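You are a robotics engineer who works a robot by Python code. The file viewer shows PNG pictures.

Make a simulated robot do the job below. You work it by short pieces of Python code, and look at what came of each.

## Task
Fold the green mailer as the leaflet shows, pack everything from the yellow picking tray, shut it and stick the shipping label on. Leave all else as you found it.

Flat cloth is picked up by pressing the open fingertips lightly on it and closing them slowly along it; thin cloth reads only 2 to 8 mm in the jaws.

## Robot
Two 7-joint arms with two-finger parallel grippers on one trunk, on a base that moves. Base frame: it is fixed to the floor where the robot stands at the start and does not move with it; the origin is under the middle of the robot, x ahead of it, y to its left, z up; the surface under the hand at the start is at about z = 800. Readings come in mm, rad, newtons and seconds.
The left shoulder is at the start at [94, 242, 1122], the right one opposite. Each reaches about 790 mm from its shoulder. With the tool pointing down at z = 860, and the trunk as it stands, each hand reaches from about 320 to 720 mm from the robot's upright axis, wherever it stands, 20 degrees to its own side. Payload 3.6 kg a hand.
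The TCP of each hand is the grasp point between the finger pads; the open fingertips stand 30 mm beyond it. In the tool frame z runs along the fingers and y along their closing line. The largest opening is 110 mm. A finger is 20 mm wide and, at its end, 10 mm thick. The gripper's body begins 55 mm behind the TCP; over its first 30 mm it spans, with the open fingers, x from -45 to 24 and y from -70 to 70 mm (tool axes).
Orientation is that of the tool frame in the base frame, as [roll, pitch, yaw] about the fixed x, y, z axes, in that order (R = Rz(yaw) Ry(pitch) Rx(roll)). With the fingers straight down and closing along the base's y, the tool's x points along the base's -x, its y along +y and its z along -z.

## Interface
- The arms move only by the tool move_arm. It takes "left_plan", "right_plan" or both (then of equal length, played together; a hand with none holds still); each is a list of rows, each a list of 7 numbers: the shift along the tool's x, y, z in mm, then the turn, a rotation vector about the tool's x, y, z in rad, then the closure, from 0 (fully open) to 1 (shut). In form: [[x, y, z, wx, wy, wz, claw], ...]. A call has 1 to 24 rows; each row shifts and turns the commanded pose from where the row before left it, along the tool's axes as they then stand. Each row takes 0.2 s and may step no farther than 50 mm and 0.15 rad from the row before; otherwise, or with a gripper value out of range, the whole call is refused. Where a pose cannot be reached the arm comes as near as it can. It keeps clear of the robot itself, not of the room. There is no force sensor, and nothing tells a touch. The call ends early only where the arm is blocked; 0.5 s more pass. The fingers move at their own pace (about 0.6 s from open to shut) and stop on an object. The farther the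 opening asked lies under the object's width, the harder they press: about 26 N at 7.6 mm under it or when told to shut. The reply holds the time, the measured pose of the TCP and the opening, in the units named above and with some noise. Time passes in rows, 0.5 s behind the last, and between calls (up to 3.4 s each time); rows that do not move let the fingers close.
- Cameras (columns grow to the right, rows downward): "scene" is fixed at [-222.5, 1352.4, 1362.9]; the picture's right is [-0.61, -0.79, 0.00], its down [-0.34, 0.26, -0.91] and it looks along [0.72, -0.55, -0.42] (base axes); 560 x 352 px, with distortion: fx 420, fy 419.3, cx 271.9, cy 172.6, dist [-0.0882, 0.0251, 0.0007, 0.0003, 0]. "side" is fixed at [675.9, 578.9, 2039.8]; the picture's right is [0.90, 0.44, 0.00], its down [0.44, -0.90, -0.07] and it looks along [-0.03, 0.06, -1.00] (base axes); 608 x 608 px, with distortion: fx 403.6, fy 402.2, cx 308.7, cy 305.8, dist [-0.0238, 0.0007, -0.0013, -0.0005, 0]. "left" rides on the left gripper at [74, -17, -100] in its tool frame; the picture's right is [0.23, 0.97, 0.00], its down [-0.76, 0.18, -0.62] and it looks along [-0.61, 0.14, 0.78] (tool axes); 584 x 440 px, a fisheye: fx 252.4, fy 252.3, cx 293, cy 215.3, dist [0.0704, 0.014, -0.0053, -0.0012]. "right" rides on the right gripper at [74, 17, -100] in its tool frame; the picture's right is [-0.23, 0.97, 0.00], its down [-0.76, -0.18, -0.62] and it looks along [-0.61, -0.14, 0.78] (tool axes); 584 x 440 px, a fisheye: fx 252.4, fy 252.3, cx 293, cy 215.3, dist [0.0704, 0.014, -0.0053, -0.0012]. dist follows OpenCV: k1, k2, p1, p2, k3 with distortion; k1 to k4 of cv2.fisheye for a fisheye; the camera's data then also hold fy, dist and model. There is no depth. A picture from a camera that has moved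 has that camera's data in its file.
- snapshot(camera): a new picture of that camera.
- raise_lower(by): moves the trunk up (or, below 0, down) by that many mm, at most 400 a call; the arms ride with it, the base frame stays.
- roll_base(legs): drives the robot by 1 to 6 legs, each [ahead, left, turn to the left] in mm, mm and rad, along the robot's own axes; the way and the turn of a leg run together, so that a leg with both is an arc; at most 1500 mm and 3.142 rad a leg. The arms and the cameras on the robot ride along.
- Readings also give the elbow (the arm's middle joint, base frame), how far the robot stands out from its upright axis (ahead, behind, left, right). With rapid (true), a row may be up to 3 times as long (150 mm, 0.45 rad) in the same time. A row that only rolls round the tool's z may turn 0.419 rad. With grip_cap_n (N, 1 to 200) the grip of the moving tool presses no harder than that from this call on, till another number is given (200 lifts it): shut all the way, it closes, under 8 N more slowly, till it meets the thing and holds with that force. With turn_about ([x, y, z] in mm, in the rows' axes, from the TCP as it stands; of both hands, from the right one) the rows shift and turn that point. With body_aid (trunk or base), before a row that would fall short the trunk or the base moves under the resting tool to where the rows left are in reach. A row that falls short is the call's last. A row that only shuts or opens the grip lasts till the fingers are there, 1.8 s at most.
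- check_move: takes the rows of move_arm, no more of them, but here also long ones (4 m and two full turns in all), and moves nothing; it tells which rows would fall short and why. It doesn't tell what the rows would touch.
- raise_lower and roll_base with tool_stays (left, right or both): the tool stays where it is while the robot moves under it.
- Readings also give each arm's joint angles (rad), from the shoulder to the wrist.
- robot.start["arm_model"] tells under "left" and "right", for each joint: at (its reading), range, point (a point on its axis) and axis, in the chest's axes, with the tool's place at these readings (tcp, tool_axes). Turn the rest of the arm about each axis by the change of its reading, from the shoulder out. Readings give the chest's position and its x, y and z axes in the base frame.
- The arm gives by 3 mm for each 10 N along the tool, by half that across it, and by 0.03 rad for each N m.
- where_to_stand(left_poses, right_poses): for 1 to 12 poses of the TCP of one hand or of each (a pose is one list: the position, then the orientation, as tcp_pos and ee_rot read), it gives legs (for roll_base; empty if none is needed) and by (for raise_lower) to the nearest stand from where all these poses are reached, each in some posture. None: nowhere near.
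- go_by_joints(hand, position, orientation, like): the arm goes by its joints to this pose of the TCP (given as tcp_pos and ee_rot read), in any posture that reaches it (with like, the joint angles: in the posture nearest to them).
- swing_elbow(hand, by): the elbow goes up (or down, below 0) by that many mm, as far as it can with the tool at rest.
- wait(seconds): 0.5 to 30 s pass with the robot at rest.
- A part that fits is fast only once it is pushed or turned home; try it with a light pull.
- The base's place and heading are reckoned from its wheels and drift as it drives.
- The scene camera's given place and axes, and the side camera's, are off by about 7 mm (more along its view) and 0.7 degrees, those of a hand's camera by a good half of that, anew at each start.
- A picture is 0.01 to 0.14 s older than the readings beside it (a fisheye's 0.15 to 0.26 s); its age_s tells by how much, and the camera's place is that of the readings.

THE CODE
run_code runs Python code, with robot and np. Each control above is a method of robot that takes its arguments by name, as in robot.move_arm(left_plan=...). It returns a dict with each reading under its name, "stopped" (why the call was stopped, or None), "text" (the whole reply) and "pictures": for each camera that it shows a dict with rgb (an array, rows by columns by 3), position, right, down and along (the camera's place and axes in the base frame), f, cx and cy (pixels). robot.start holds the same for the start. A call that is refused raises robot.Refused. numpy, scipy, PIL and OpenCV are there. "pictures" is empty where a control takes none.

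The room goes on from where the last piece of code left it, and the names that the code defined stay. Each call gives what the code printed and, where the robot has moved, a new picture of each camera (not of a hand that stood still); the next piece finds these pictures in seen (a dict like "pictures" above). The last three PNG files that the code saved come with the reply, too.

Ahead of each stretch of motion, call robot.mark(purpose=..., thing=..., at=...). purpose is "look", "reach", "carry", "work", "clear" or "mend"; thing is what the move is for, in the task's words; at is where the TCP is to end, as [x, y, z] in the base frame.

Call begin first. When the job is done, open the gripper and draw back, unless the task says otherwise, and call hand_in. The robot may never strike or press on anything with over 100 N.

Request:
begin()

```text
The code runs in /workdir/runs/start0.
time_s: 0.0
left_tcp_pos: [346.4, 324.6, 1046.6]
left_ee_rot: [-3.141, 0.0, -3.14]
left_finger_gap: 110.0
left_joint angles: [1.738, 1.358, -1.058, 2.337, 2.859, -2.463, 1.99]
left_elbow: [183.7, 542.1, 1132.6]
right_tcp_pos: [444.5, 2.1, 1085.2]
right_ee_rot: [3.14, -0.001, 3.141]
right_finger_gap: 110.1
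right_joint angles: [2.302, 0.202, -1.702, 1.635, -1.646, 1.847, -2.339]
right_elbow: [366.4, -273.5, 1275.9]
trunk travel left (down, up): [-239.0, 524.0]
robot x, y, heading: [0.7, -0.5, -0.003]
stands out: [503.0, 270.0, 611.0, 334.0]
chest position: [75.5, 0.0, 1126.8]
chest axes: [[0.9782, 0.0, -0.2078], [0.0, 1.0, -0.0002], [0.2078, 0.0002, 0.9782]]
at 0 s; pictures: scene, right, left, side
```

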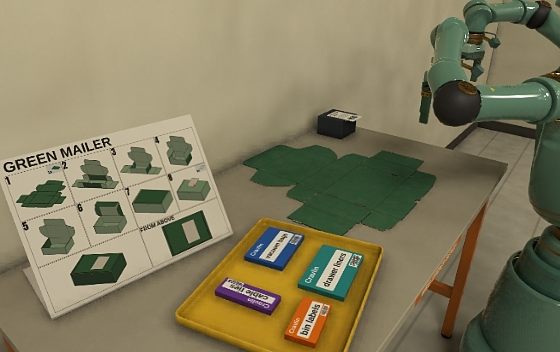

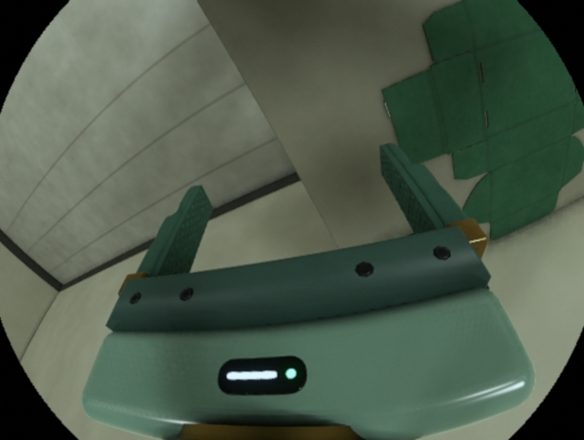

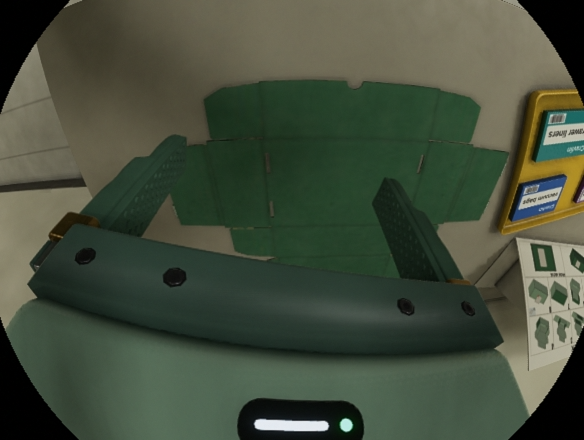

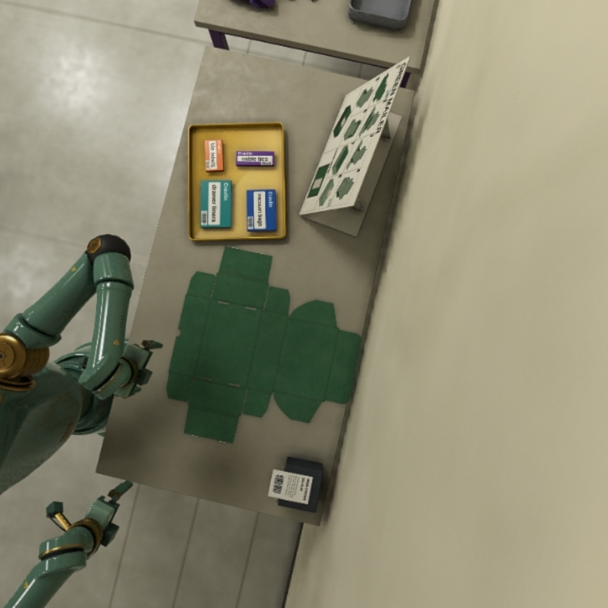

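```python
from PIL import Image
import cv2, os
print(robot.start.keys())
P=robot.start['pictures']
for k,v in P.items():
    print(k,{a:(b if a!='rgb' else b.shape) for a,b in v.items()})
def crop(img,box,s,name):
    im=Image.fromarray(img).crop(box); im=im.resize((int(im.width*s),int(im.height*s)),Image.LANCZOS); im.save(name)
crop(P['scene']['rgb'],(0,105,245,325),5,'a.png')
crop(P['side']['rgb'],(150,230,380,530),4,'b.png')
print(robot.start['arm_model'])
print(robot.start['text'])
```

```text
dict_keys(['stopped', 'text', 'time_s', 'left_tcp_pos', 'left_ee_rot', 'left_finger_gap', 'left_joint angles', 'left_elbow', 'right_tcp_pos', 'right_ee_rot', 'right_finger_gap', 'right_joint angles', 'right_elbow', 'trunk travel left (down, up)', 'robot x, y, heading', 'stands out', 'chest position', 'chest axes', 'pictures', 'arm_model'])
scene {'position': array([-222.5, 1352.4, 1362.9]), 'right': array([-0.6104, -0.7921,  0.    ]), 'down': array([-0.3355,  0.2586, -0.9058]), 'along': array([ 0.7175, -0.553 , -0.4236]), 'f': 420.0, 'cx': 271.9, 'cy': 172.6, 'fy': 419.3, 'dist': array([-0.0882,  0.0251,  0.0007,  0.0003,  0.    ]), 'model': 'radial', 'age_s': 0.052, 'rgb': (352, 560, 3)}
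right {'position': array([ 371.5,   20.4, 1186.5]), 'right': array([2.268e-01, 9.739e-01, 9.000e-04]), 'down': array([ 0.7624, -0.1781,  0.6221]), 'along': array([ 0.6061, -0.1404, -0.7829]), 'f': 252.4, 'cx': 293.0, 'cy': 215.3, 'fy': 252.3, 'dist': array([ 0.0704,  0.014 , -0.0053, -0.0012]), 'model': 'fisheye', 'age_s': 0.178, 'rgb': (440, 584, 3)}
left {'position': array([ 273. ,  307.9, 1144.7]), 'right': array([-0.2282,  0.9736, -0.0017]), 'down': array([0.7611, 0.1795, 0.6232]), 'along': array([ 0.6071,  0.1409, -0.782 ]), 'f': 252.4, 'cx': 293.0, 'cy': 215.3, 'fy': 252.3, 'dist': array([ 0.0704,  0.014 , -0.0053, -0.0012]), 'model': 'fisheye', 'age_s': 0.182, 'rgb': (440, 584, 3)}
side {'position': array([ 675.9,  578.9, 2039.8]), 'right': array([0.8995, 0.4369, 0.    ]), 'down': array([ 0.4358, -0.8972, -0.0708]), 'along': array([-0.0309,  0.0637, -0.9975]), 'f': 403.6, 'cx': 308.7, 'cy': 305.8, 'fy': 402.2, 'dist': array([-0.0238,  0.0007, -0.0013, -0.0005,  0.    ]), 'model': 'radial', 'age_s': 0.048, 'rgb': (608, 608, 3)}
{'left': {'at': [1.73852, 1.35804, -1.05837, 2.3363, 2.85955, -2.46179, 1.99037], 'range': [[-1.15192, 2.96706], [-0.40143, 2.56563], [-2.56563, 2.56563], [0.03491, 2.51327], [-2.86234, 2.86234], [-2.86234, 2.86234], [-3.00197, 3.00197]], 'point': [[19.3, 173.5, 0.2], [19.3, 241.5, 0.2], [38.8, 333.0, 3.5], [106.3, 541.1, 29.6], [163.1, 483.3, 82.3], [241.8, 324.7, 165.9], [253.3, 324.6, 112.1]], 'axis': [[0.0, -1.0, -0.0002], [-0.1676, -0.0002, 0.9859], [-0.2081, -0.9775, -0.0355], [0.6185, -0.1033, -0.7789], [-0.4021, 0.81, -0.4268], [-0.8782, 0.352, 0.3237], [-0.2089, 0.0005, 0.9779]], 'slides': [False, False, False, False, False, False, False], 'tcp': [281.5, 324.6, -19.9], 'tool_axes': [[-0.9779, -0.0013, -0.2089], [-0.0011, 1.0, -0.0007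], [0.2089, -0.0005, -0.9779]]}, 'right': {'at': [2.30279, 0.20193, -1.70239, 1.63537, -1.64515, 1.84708, -2.33926], 'range': [[-1.15192, 2.96706], [-0.40143, 2.56563], [-2.56563, 2.56563], [0.03491, 2.51327], [-2.86234, 2.86234], [-2.86234, 2.86234], [-3.00197, 3.00197]], 'point': [[19.3, -173.9, 0.1], [19.4, -241.9, 0.1], [87.5, -260.7, 61.5], [253.5, -276.2, 205.6], [292.4, -189.7, 224.1], [329.2, 2.7, 222.8], [340.7, 2.7, 169.0]], 'axis': [[0.0, -1.0, -0.0002], [0.6688, 0.0002, -0.7435], [0.7284, -0.2006, 0.6552], [-0.6435, 0.1284, 0.7546], [0.188, 0.9821, -0.0068], [-0.5054, 0.6017, -0.6185], [0.2075, 0.0, -0.9782]], 'slides': [False, False, False, False, False, False, False], 'tcp': [368.7, 2.7, 36.9], 'tool_axes': [[-0.9782, -0.0002, -0.2075], [-0.0002, 1.0, 0.0], [0.2075, 0.0, -0.9782]]}}
time_s: 0.0
left_tcp_pos: [346.4, 324.6, 1046.6]
left_ee_rot: [-3.141, 0.0, -3.14]
left_finger_gap: 110.0
left_joint angles: [1.738, 1.358, -1.058, 2.337, 2.859, -2.463, 1.99]
left_elbow: [183.7, 542.1, 1132.6]
right_tcp_pos: [444.5, 2.1, 1085.2]
right_ee_rot: [3.14, -0.001, 3.141]
right_finger_gap: 110.1
right_joint angles: [2.302, 0.202, -1.702, 1.635, -1.646, 1.847, -2.339]
right_elbow: [366.4, -273.5, 1275.9]
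trunk travel left (down, up): [-239.0, 524.0]
robot x, y, heading: [0.7, -0.5, -0.003]
stands out: [503.0, 270.0, 611.0, 334.0]
chest position: [75.5, 0.0, 1126.8]
chest axes: [[0.9782, 0.0, -0.2078], [0.0, 1.0, -0.0002], [0.2078, 0.0002, 0.9782]]
at 0 s; pictures: a.png, b.png
```

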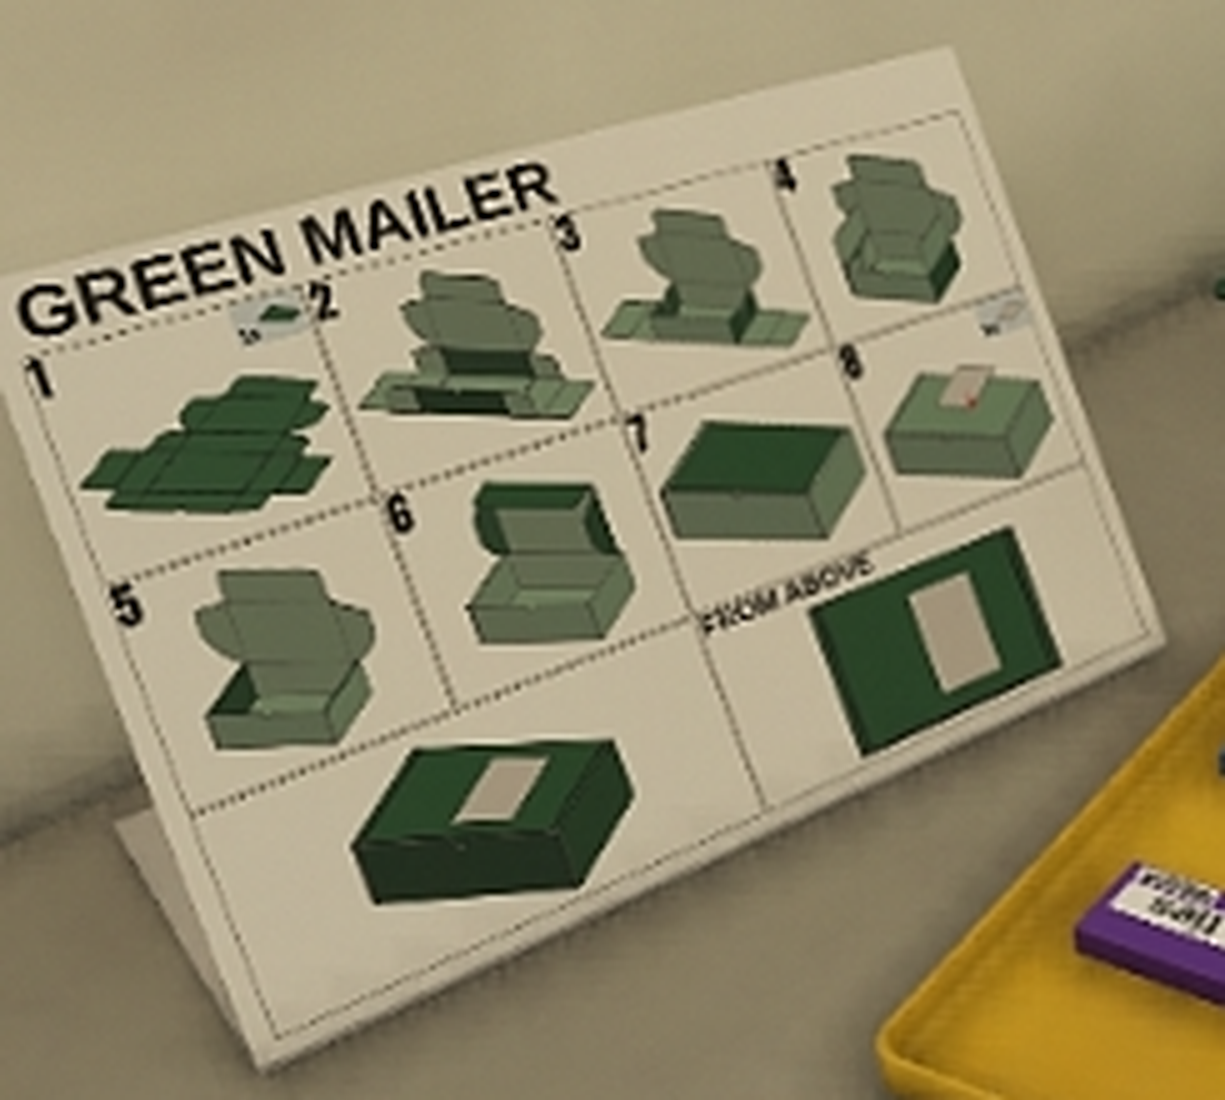

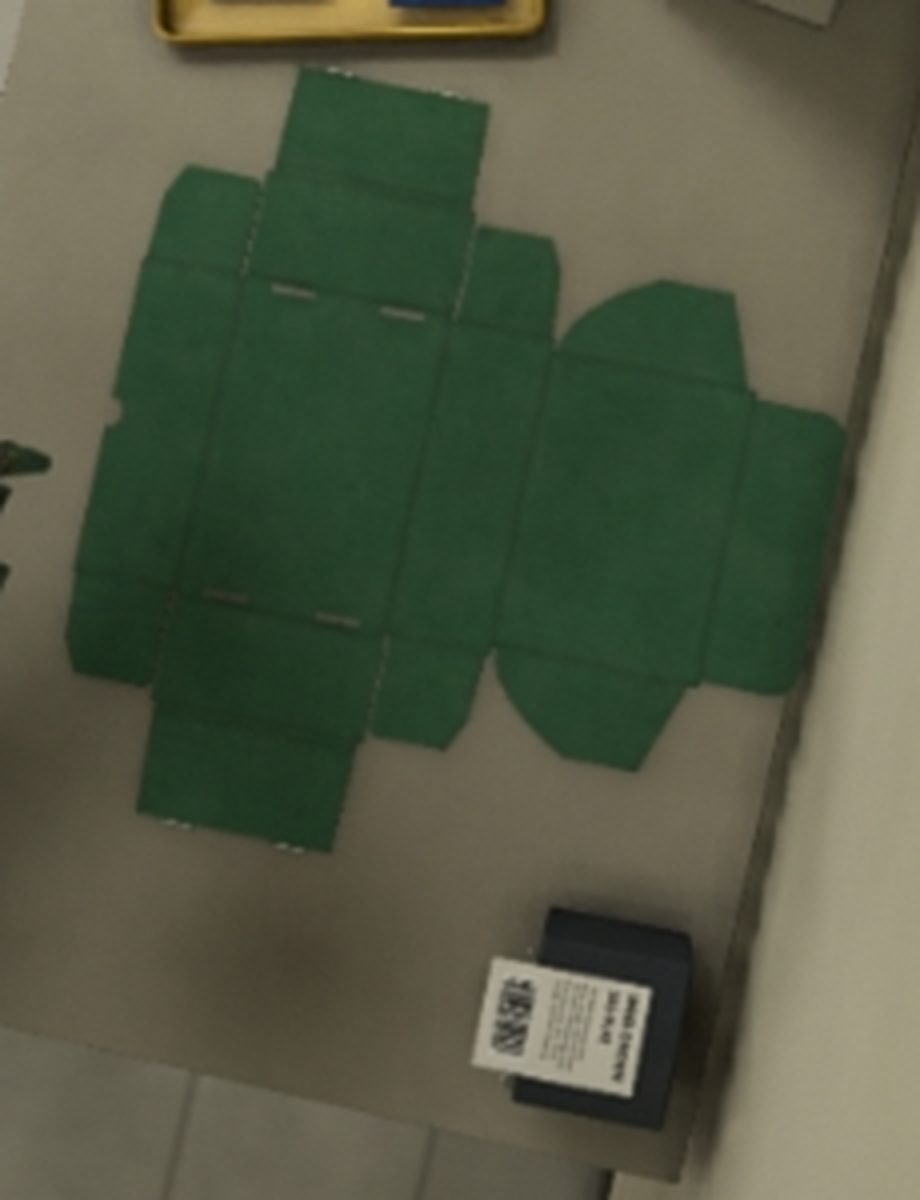

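```python
import numpy as np, cv2
from scipy.spatial.transform import Rotation as Rot
np.set_printoptions(precision=1,suppress=True,linewidth=160)
def camR(c): return np.array([c['right'],c['down'],c['along']])
def proj(c,X):
    X=np.asarray(X,float); sh=X.shape[:-1]
    p=(X.reshape(-1,3)-c['position'])@camR(c).T
    d=c['dist']
    if c['model']=='fisheye':
        r=np.hypot(p[:,0],p[:,1]); th=np.arctan2(r,p[:,2])
        td=th*(1+d[0]*th**2+d[1]*th**4+d[2]*th**6+d[3]*th**8)
        s=td/np.maximum(r,1e-9); x=p[:,0]*s; y=p[:,1]*s
        bad=th>1.5
    else:
        a=p[:,0]/p[:,2]; b=p[:,1]/p[:,2]; r2=a*a+b*b
        k=1+d[0]*r2+d[1]*r2**2+d[4]*r2**3
        x=a*k+2*d[2]*a*b+d[3]*(r2+2*a*a); y=b*k+d[2]*(r2+2*b*b)+2*d[3]*a*b
        bad=(p[:,2]<=0)|(r2>2.5)
    u=np.stack([c['f']*x+c['cx'],c['fy']*y+c['cy']],-1); u[bad]=-1e4
    return u.reshape(sh+(2,))
def ray(c,uv):
    K=np.array([[c['f'],0,c['cx']],[0,c['fy'],c['cy']],[0,0,1]])
    uv=np.array(uv,float).reshape(-1,1,2)
    if c['model']=='fisheye':
        x=(uv[:,0,0]-c['cx'])/c['f']; y=(uv[:,0,1]-c['cy'])/c['fy']; td=np.hypot(x,y); th=td.copy(); d=c['dist']
        for _ in range(30): th=td/(1+d[0]*th**2+d[1]*th**4+d[2]*th**6+d[3]*th**8)
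        s=np.sin(th)/np.maximum(td,1e-9); v=np.stack([x*s,y*s,np.cos(th)],-1)
    else:
        n=cv2.undistortPoints(uv,K,np.array(c['dist'])).reshape(-1,2); v=np.c_[n,np.ones(len(n))]
    v=v@camR(c); return v/np.linalg.norm(v,axis=1,keepdims=True)
def onz(c,uv,z):
    v=ray(c,uv); t=(z-c['position'][2])/v[:,2]; return c['position']+v*t[:,None]
def onplane(c,uv,p0,n):
    v=ray(c,uv); t=((np.array(p0)-c['position'])@n)/(v@n); return c['position']+v*t[:,None]
def tri(obs):
    A=np.zeros((3,3));b=np.zeros(3)
    for c,uv in obs:
        v=ray(c,uv)[0]; M=np.eye(3)-np.outer(v,v); A+=M; b+=M@c['position']
    X=np.linalg.solve(A,b)
    return X,[float(np.linalg.norm(np.cross(X-c['position'],ray(c,uv)[0]))) for c,uv in obs]
def rect(c,o,ex,ey,w,h,s,img=None):
    # picture of plane: o at top left, ex to right, ey down
    U,V=np.meshgrid((np.arange(int(w*s))+.5)/s,(np.arange(int(h*s))+.5)/s)
    X=np.array(o)+U[...,None]*np.array(ex)+V[...,None]*np.array(ey)
    m=proj(c,X).astype(np.float32)
    return cv2.remap(c['rgb'] if img is None else img,m[...,0],m[...,1],cv2.INTER_CUBIC)
def top(c,x0,x1,y0,y1,z,s,grid=50,gain=1):
    im=rect(c,[x1,y1,z],[0,-1,0],[-1,0,0],y1-y0,x1-x0,s)
    im=np.clip(im*float(gain),0,255).astype(np.uint8).copy()
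    if grid:
      for x in np.arange(np.ceil(x0/grid)*grid,x1,grid):
        for y in np.arange(np.ceil(y0/grid)*grid,y1,grid):
            cv2.drawMarker(im,(int((y1-y)*s),int((x1-x)*s)),(255,0,0),cv2.MARKER_CROSS,5,1)
      for x in np.arange(np.ceil(x0/grid)*grid,x1,grid): cv2.putText(im,str(int(x)),(0,int((x1-x)*s)),0,.4,(255,255,0),1)
      for y in np.arange(np.ceil(y0/grid)*grid,y1,grid): cv2.putText(im,str(int(y)),(int((y1-y)*s)-10,10),0,.4,(255,255,0),1)
    return im
def save(im,n): Image.fromarray(im).save(n)
def avgsnap(cam,n=6):
    L=[robot.snapshot(camera=cam)['pictures'][cam] for _ in range(n)]
    c=dict(L[-1]); c['rgb']=np.mean([l['rgb'].astype(float) for l in L],0).round().astype(np.uint8); return c
S0={k:avgsnap(k,6) for k in ['side','scene','left','right']}
save(top(S0['side'],200,1100,-150,1300,800,1),'a.png')
save(top(S0['scene'],200,1100,-150,1300,800,1),'b.png')
save(top(S0['left'],200,1100,-150,1300,800,1),'c.png')
```

```text
at 0 s; pictures: a.png, b.png, c.png
```

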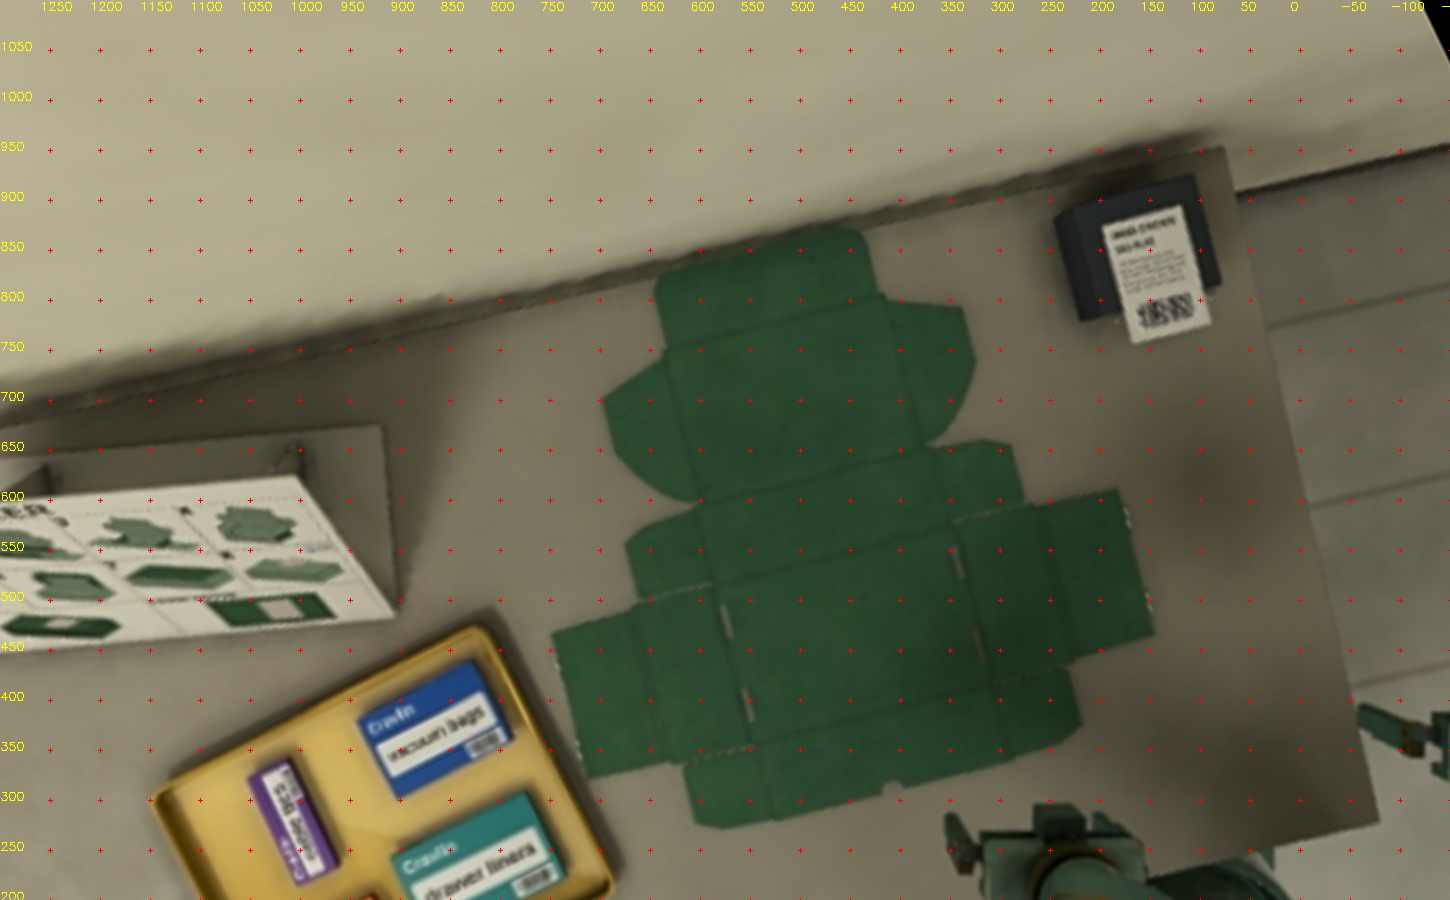

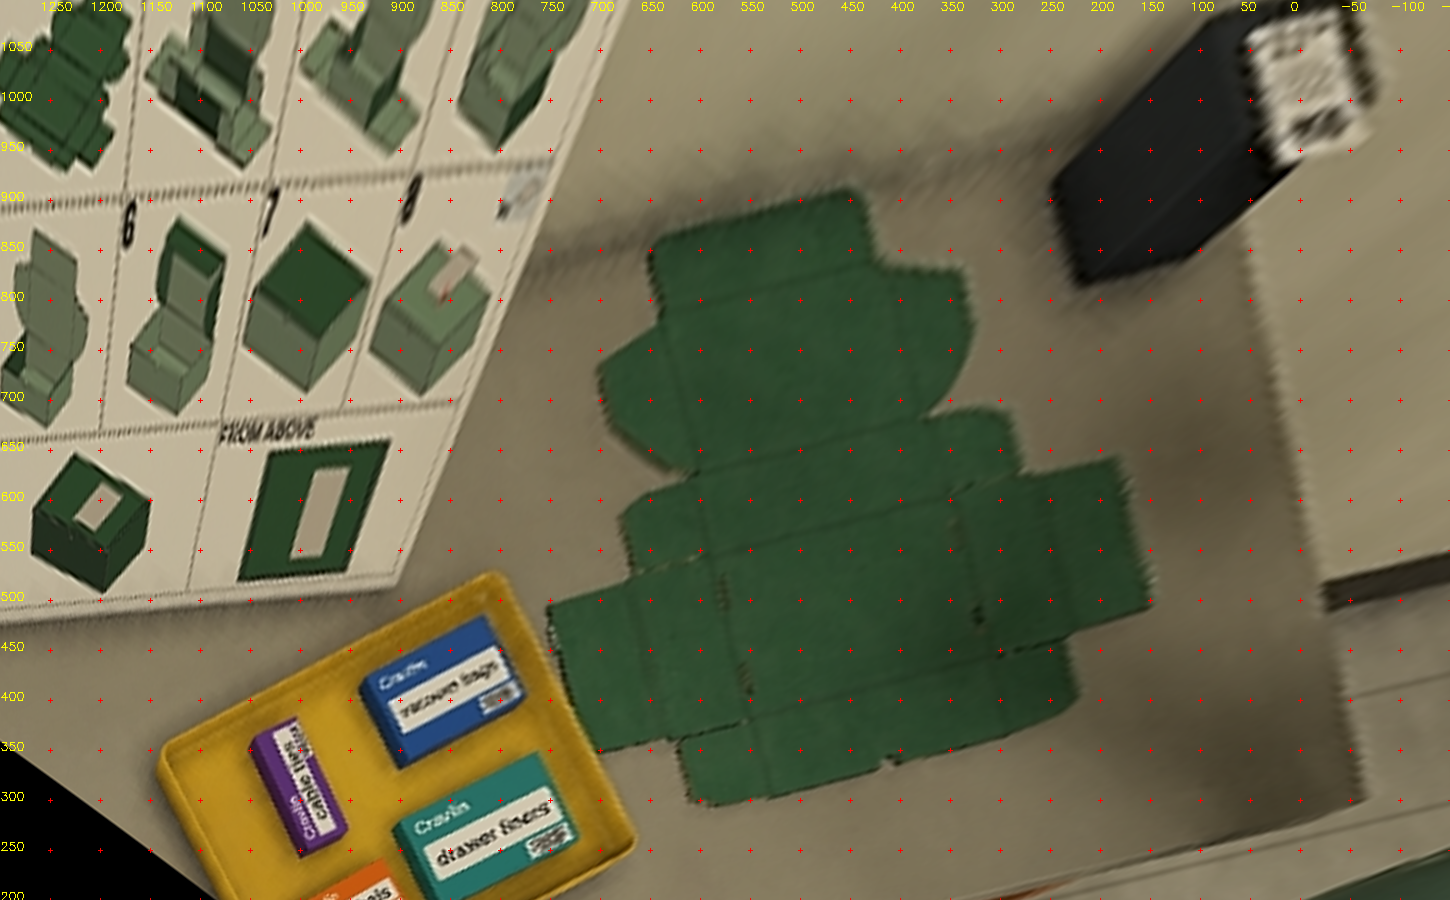

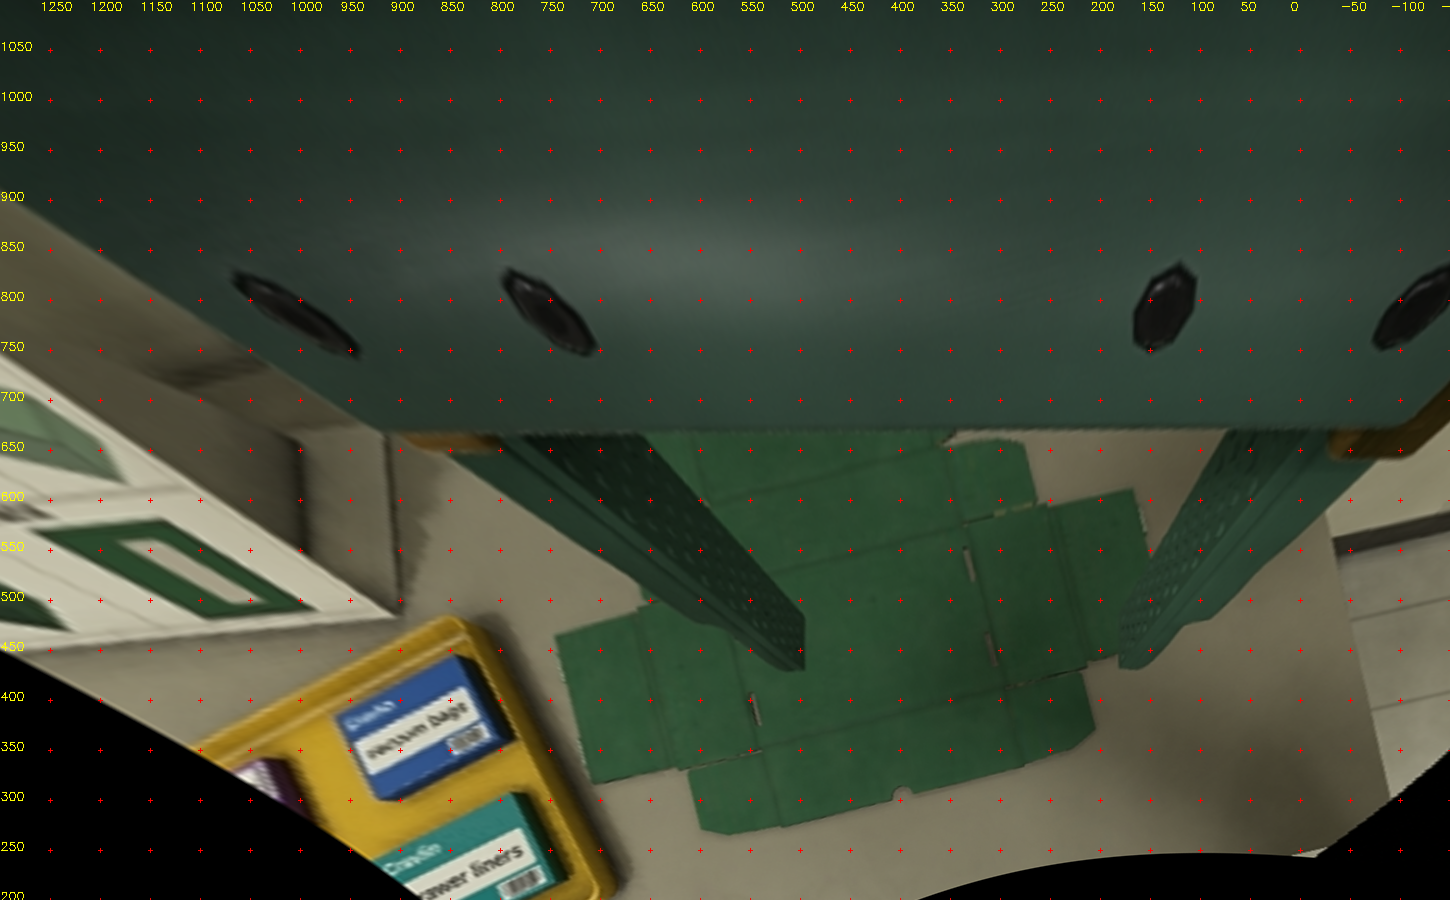

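```python
S0['scene']=avgsnap('scene',24); S0['side']=avgsnap('side',16)
c=S0['scene']
# undistorted homography of leaflet
pts=np.array([[-12,162.5],[190,114],[233,233.5],[52,319]],float)
n=ray(c,pts)@camR(c).T; n=n[:,:2]/n[:,2:]
W,H=1680,1200
Hm=cv2.getPerspectiveTransform(np.float32([[0,0],[W,0],[W,H],[0,H]]),np.float32(n))
U,V=np.meshgrid(np.arange(W),np.arange(H)); q=np.stack([U,V,np.ones_like(U)],-1)@Hm.T
X=(q/q[...,2:])@camR(c)*1000+c['position']
m=proj(c,X).astype(np.float32)
im=cv2.remap(c['rgb'],m[...,0],m[...,1],cv2.INTER_LANCZOS4)
im=np.clip((im/200.)**0.7*255,0,255).astype(np.uint8)
save(im,'a.png')
crop(S0['left']['rgb'],(150,60,584,380),3.5,'b.png')
crop(S0['scene']['rgb'],(220,95,460,250),6,'c.png')
```

```text
at 0 s; pictures: a.png, b.png, c.png
```

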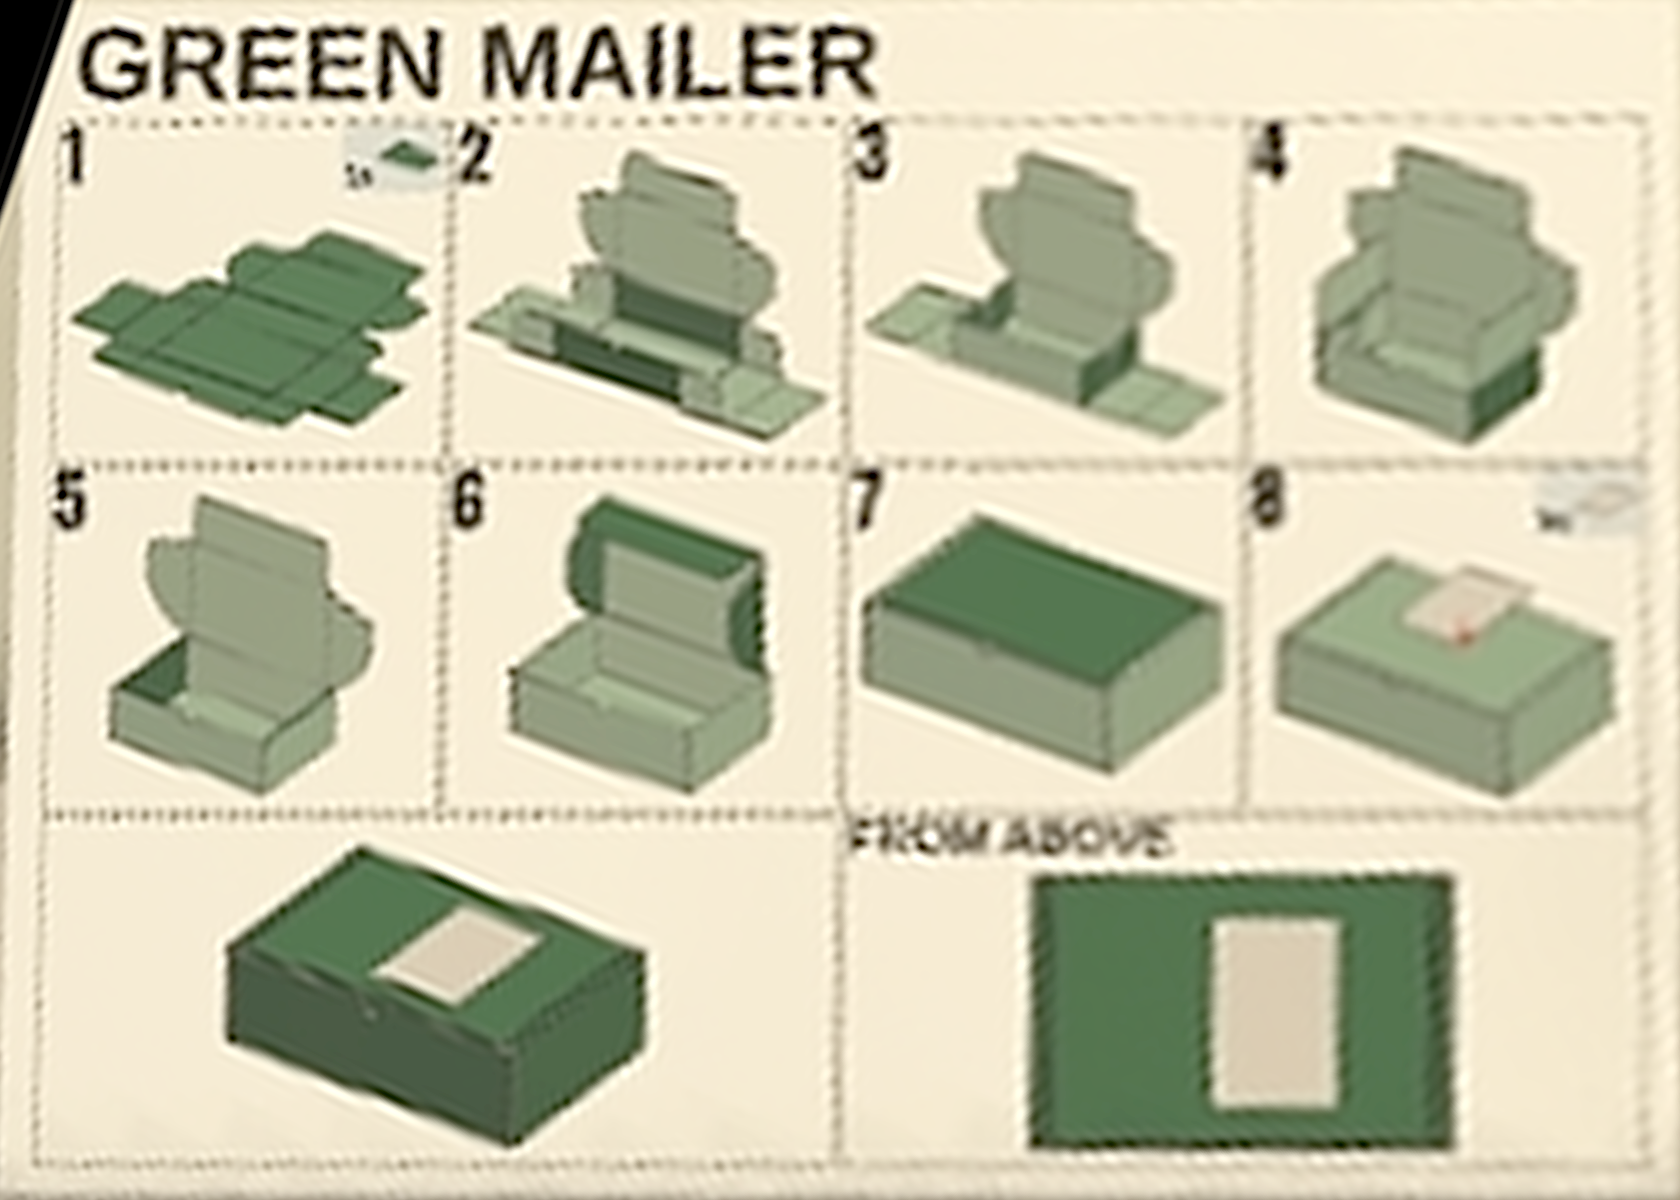

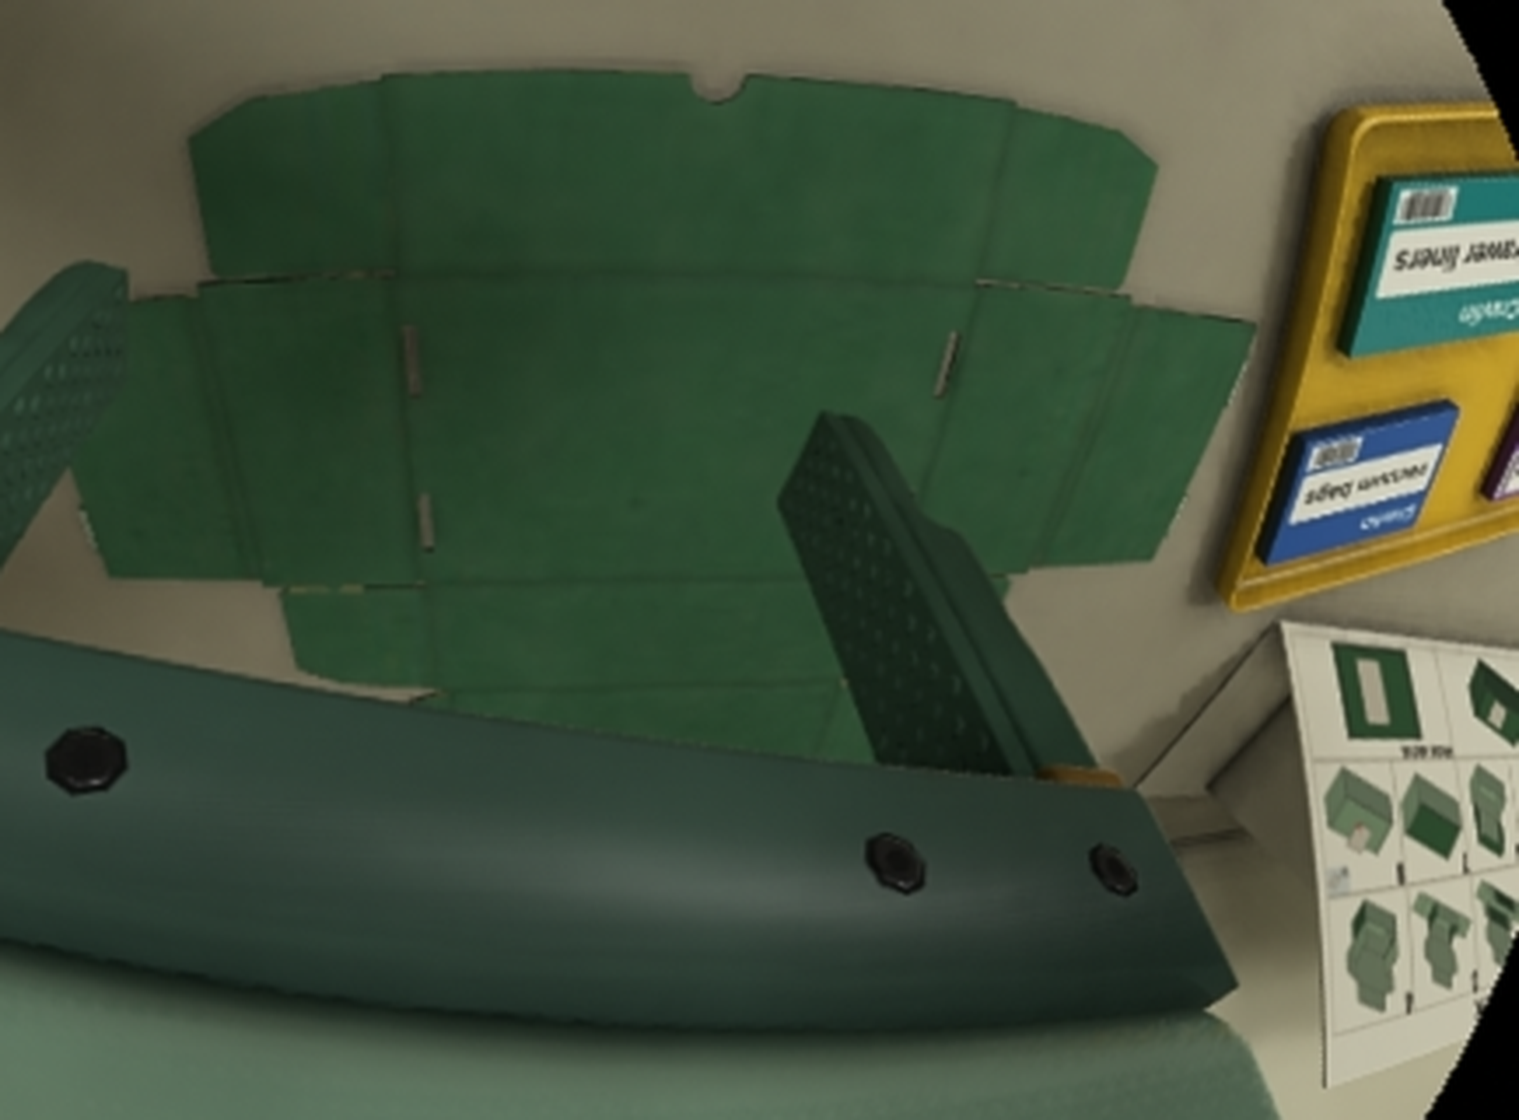

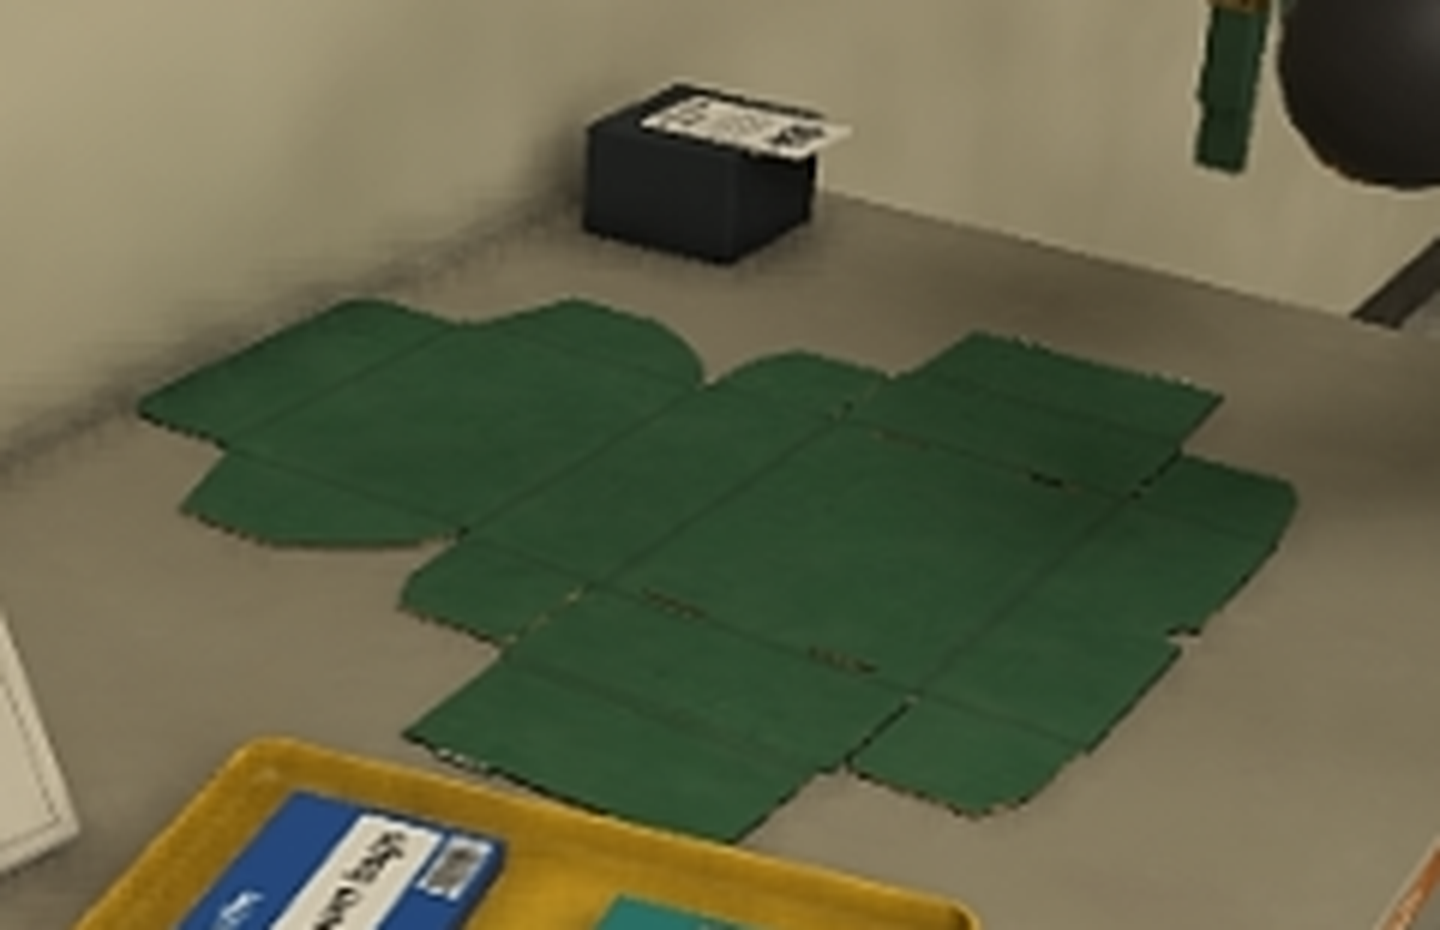

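```python
def frame(x,y,ang,z=800):
    a=np.radians(ang); return dict(o=np.array([x,y,z],float),u=np.array([np.cos(a),np.sin(a),0]),v=np.array([-np.sin(a),np.cos(a),0]),ang=ang)
def W_(F,p): p=np.asarray(p,float); return F['o']+p[...,0:1]*F['u']+p[...,1:2]*F['v']+p[...,2:3]*np.array([0,0,1.])
def B_(F,X): d=np.asarray(X,float)-F['o']; return np.stack([d@F['u'],d@F['v'],d[...,2]],-1)
def topF(c,F,u0,u1,v0,v1,z,s,grid=20,gain=1,gamma=1):
    im=rect(c,W_(F,[u1,v1,z]),-F['v'],-F['u'],v1-v0,u1-u0,s)
    im=np.clip((im/255.*float(gain))**gamma*255,0,255).astype(np.uint8).copy()
    if grid:
      for x in np.arange(np.ceil(u0/grid)*grid,u1,grid):
        for y in np.arange(np.ceil(v0/grid)*grid,v1,grid):
            cv2.drawMarker(im,(int((v1-y)*s),int((u1-x)*s)),(255,0,0),cv2.MARKER_CROSS,4,1)
      for x in np.arange(np.ceil(u0/grid)*grid,u1,grid): cv2.putText(im,str(int(x)),(0,int((u1-x)*s)+4),0,.4,(255,255,0),1)
      for y in np.arange(np.ceil(v0/grid)*grid,v1,grid): cv2.putText(im,str(int(y)),(int((v1-y)*s)-12,10),0,.35,(255,255,0),1)
    return im
F=frame(465,445,14.5)
save(topF(S0['side'],F,-260,440,-340,340,0,2,gain=1.8),'a.png')
save(topF(S0['left'],F,-260,240,-340,340,0,2,gain=1.6),'b.png')
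save(topF(S0['right'],F,-260,440,-340,340,0,2,gain=1.8),'c.png')
```

```text
at 0 s; pictures: a.png, b.png, c.png
```

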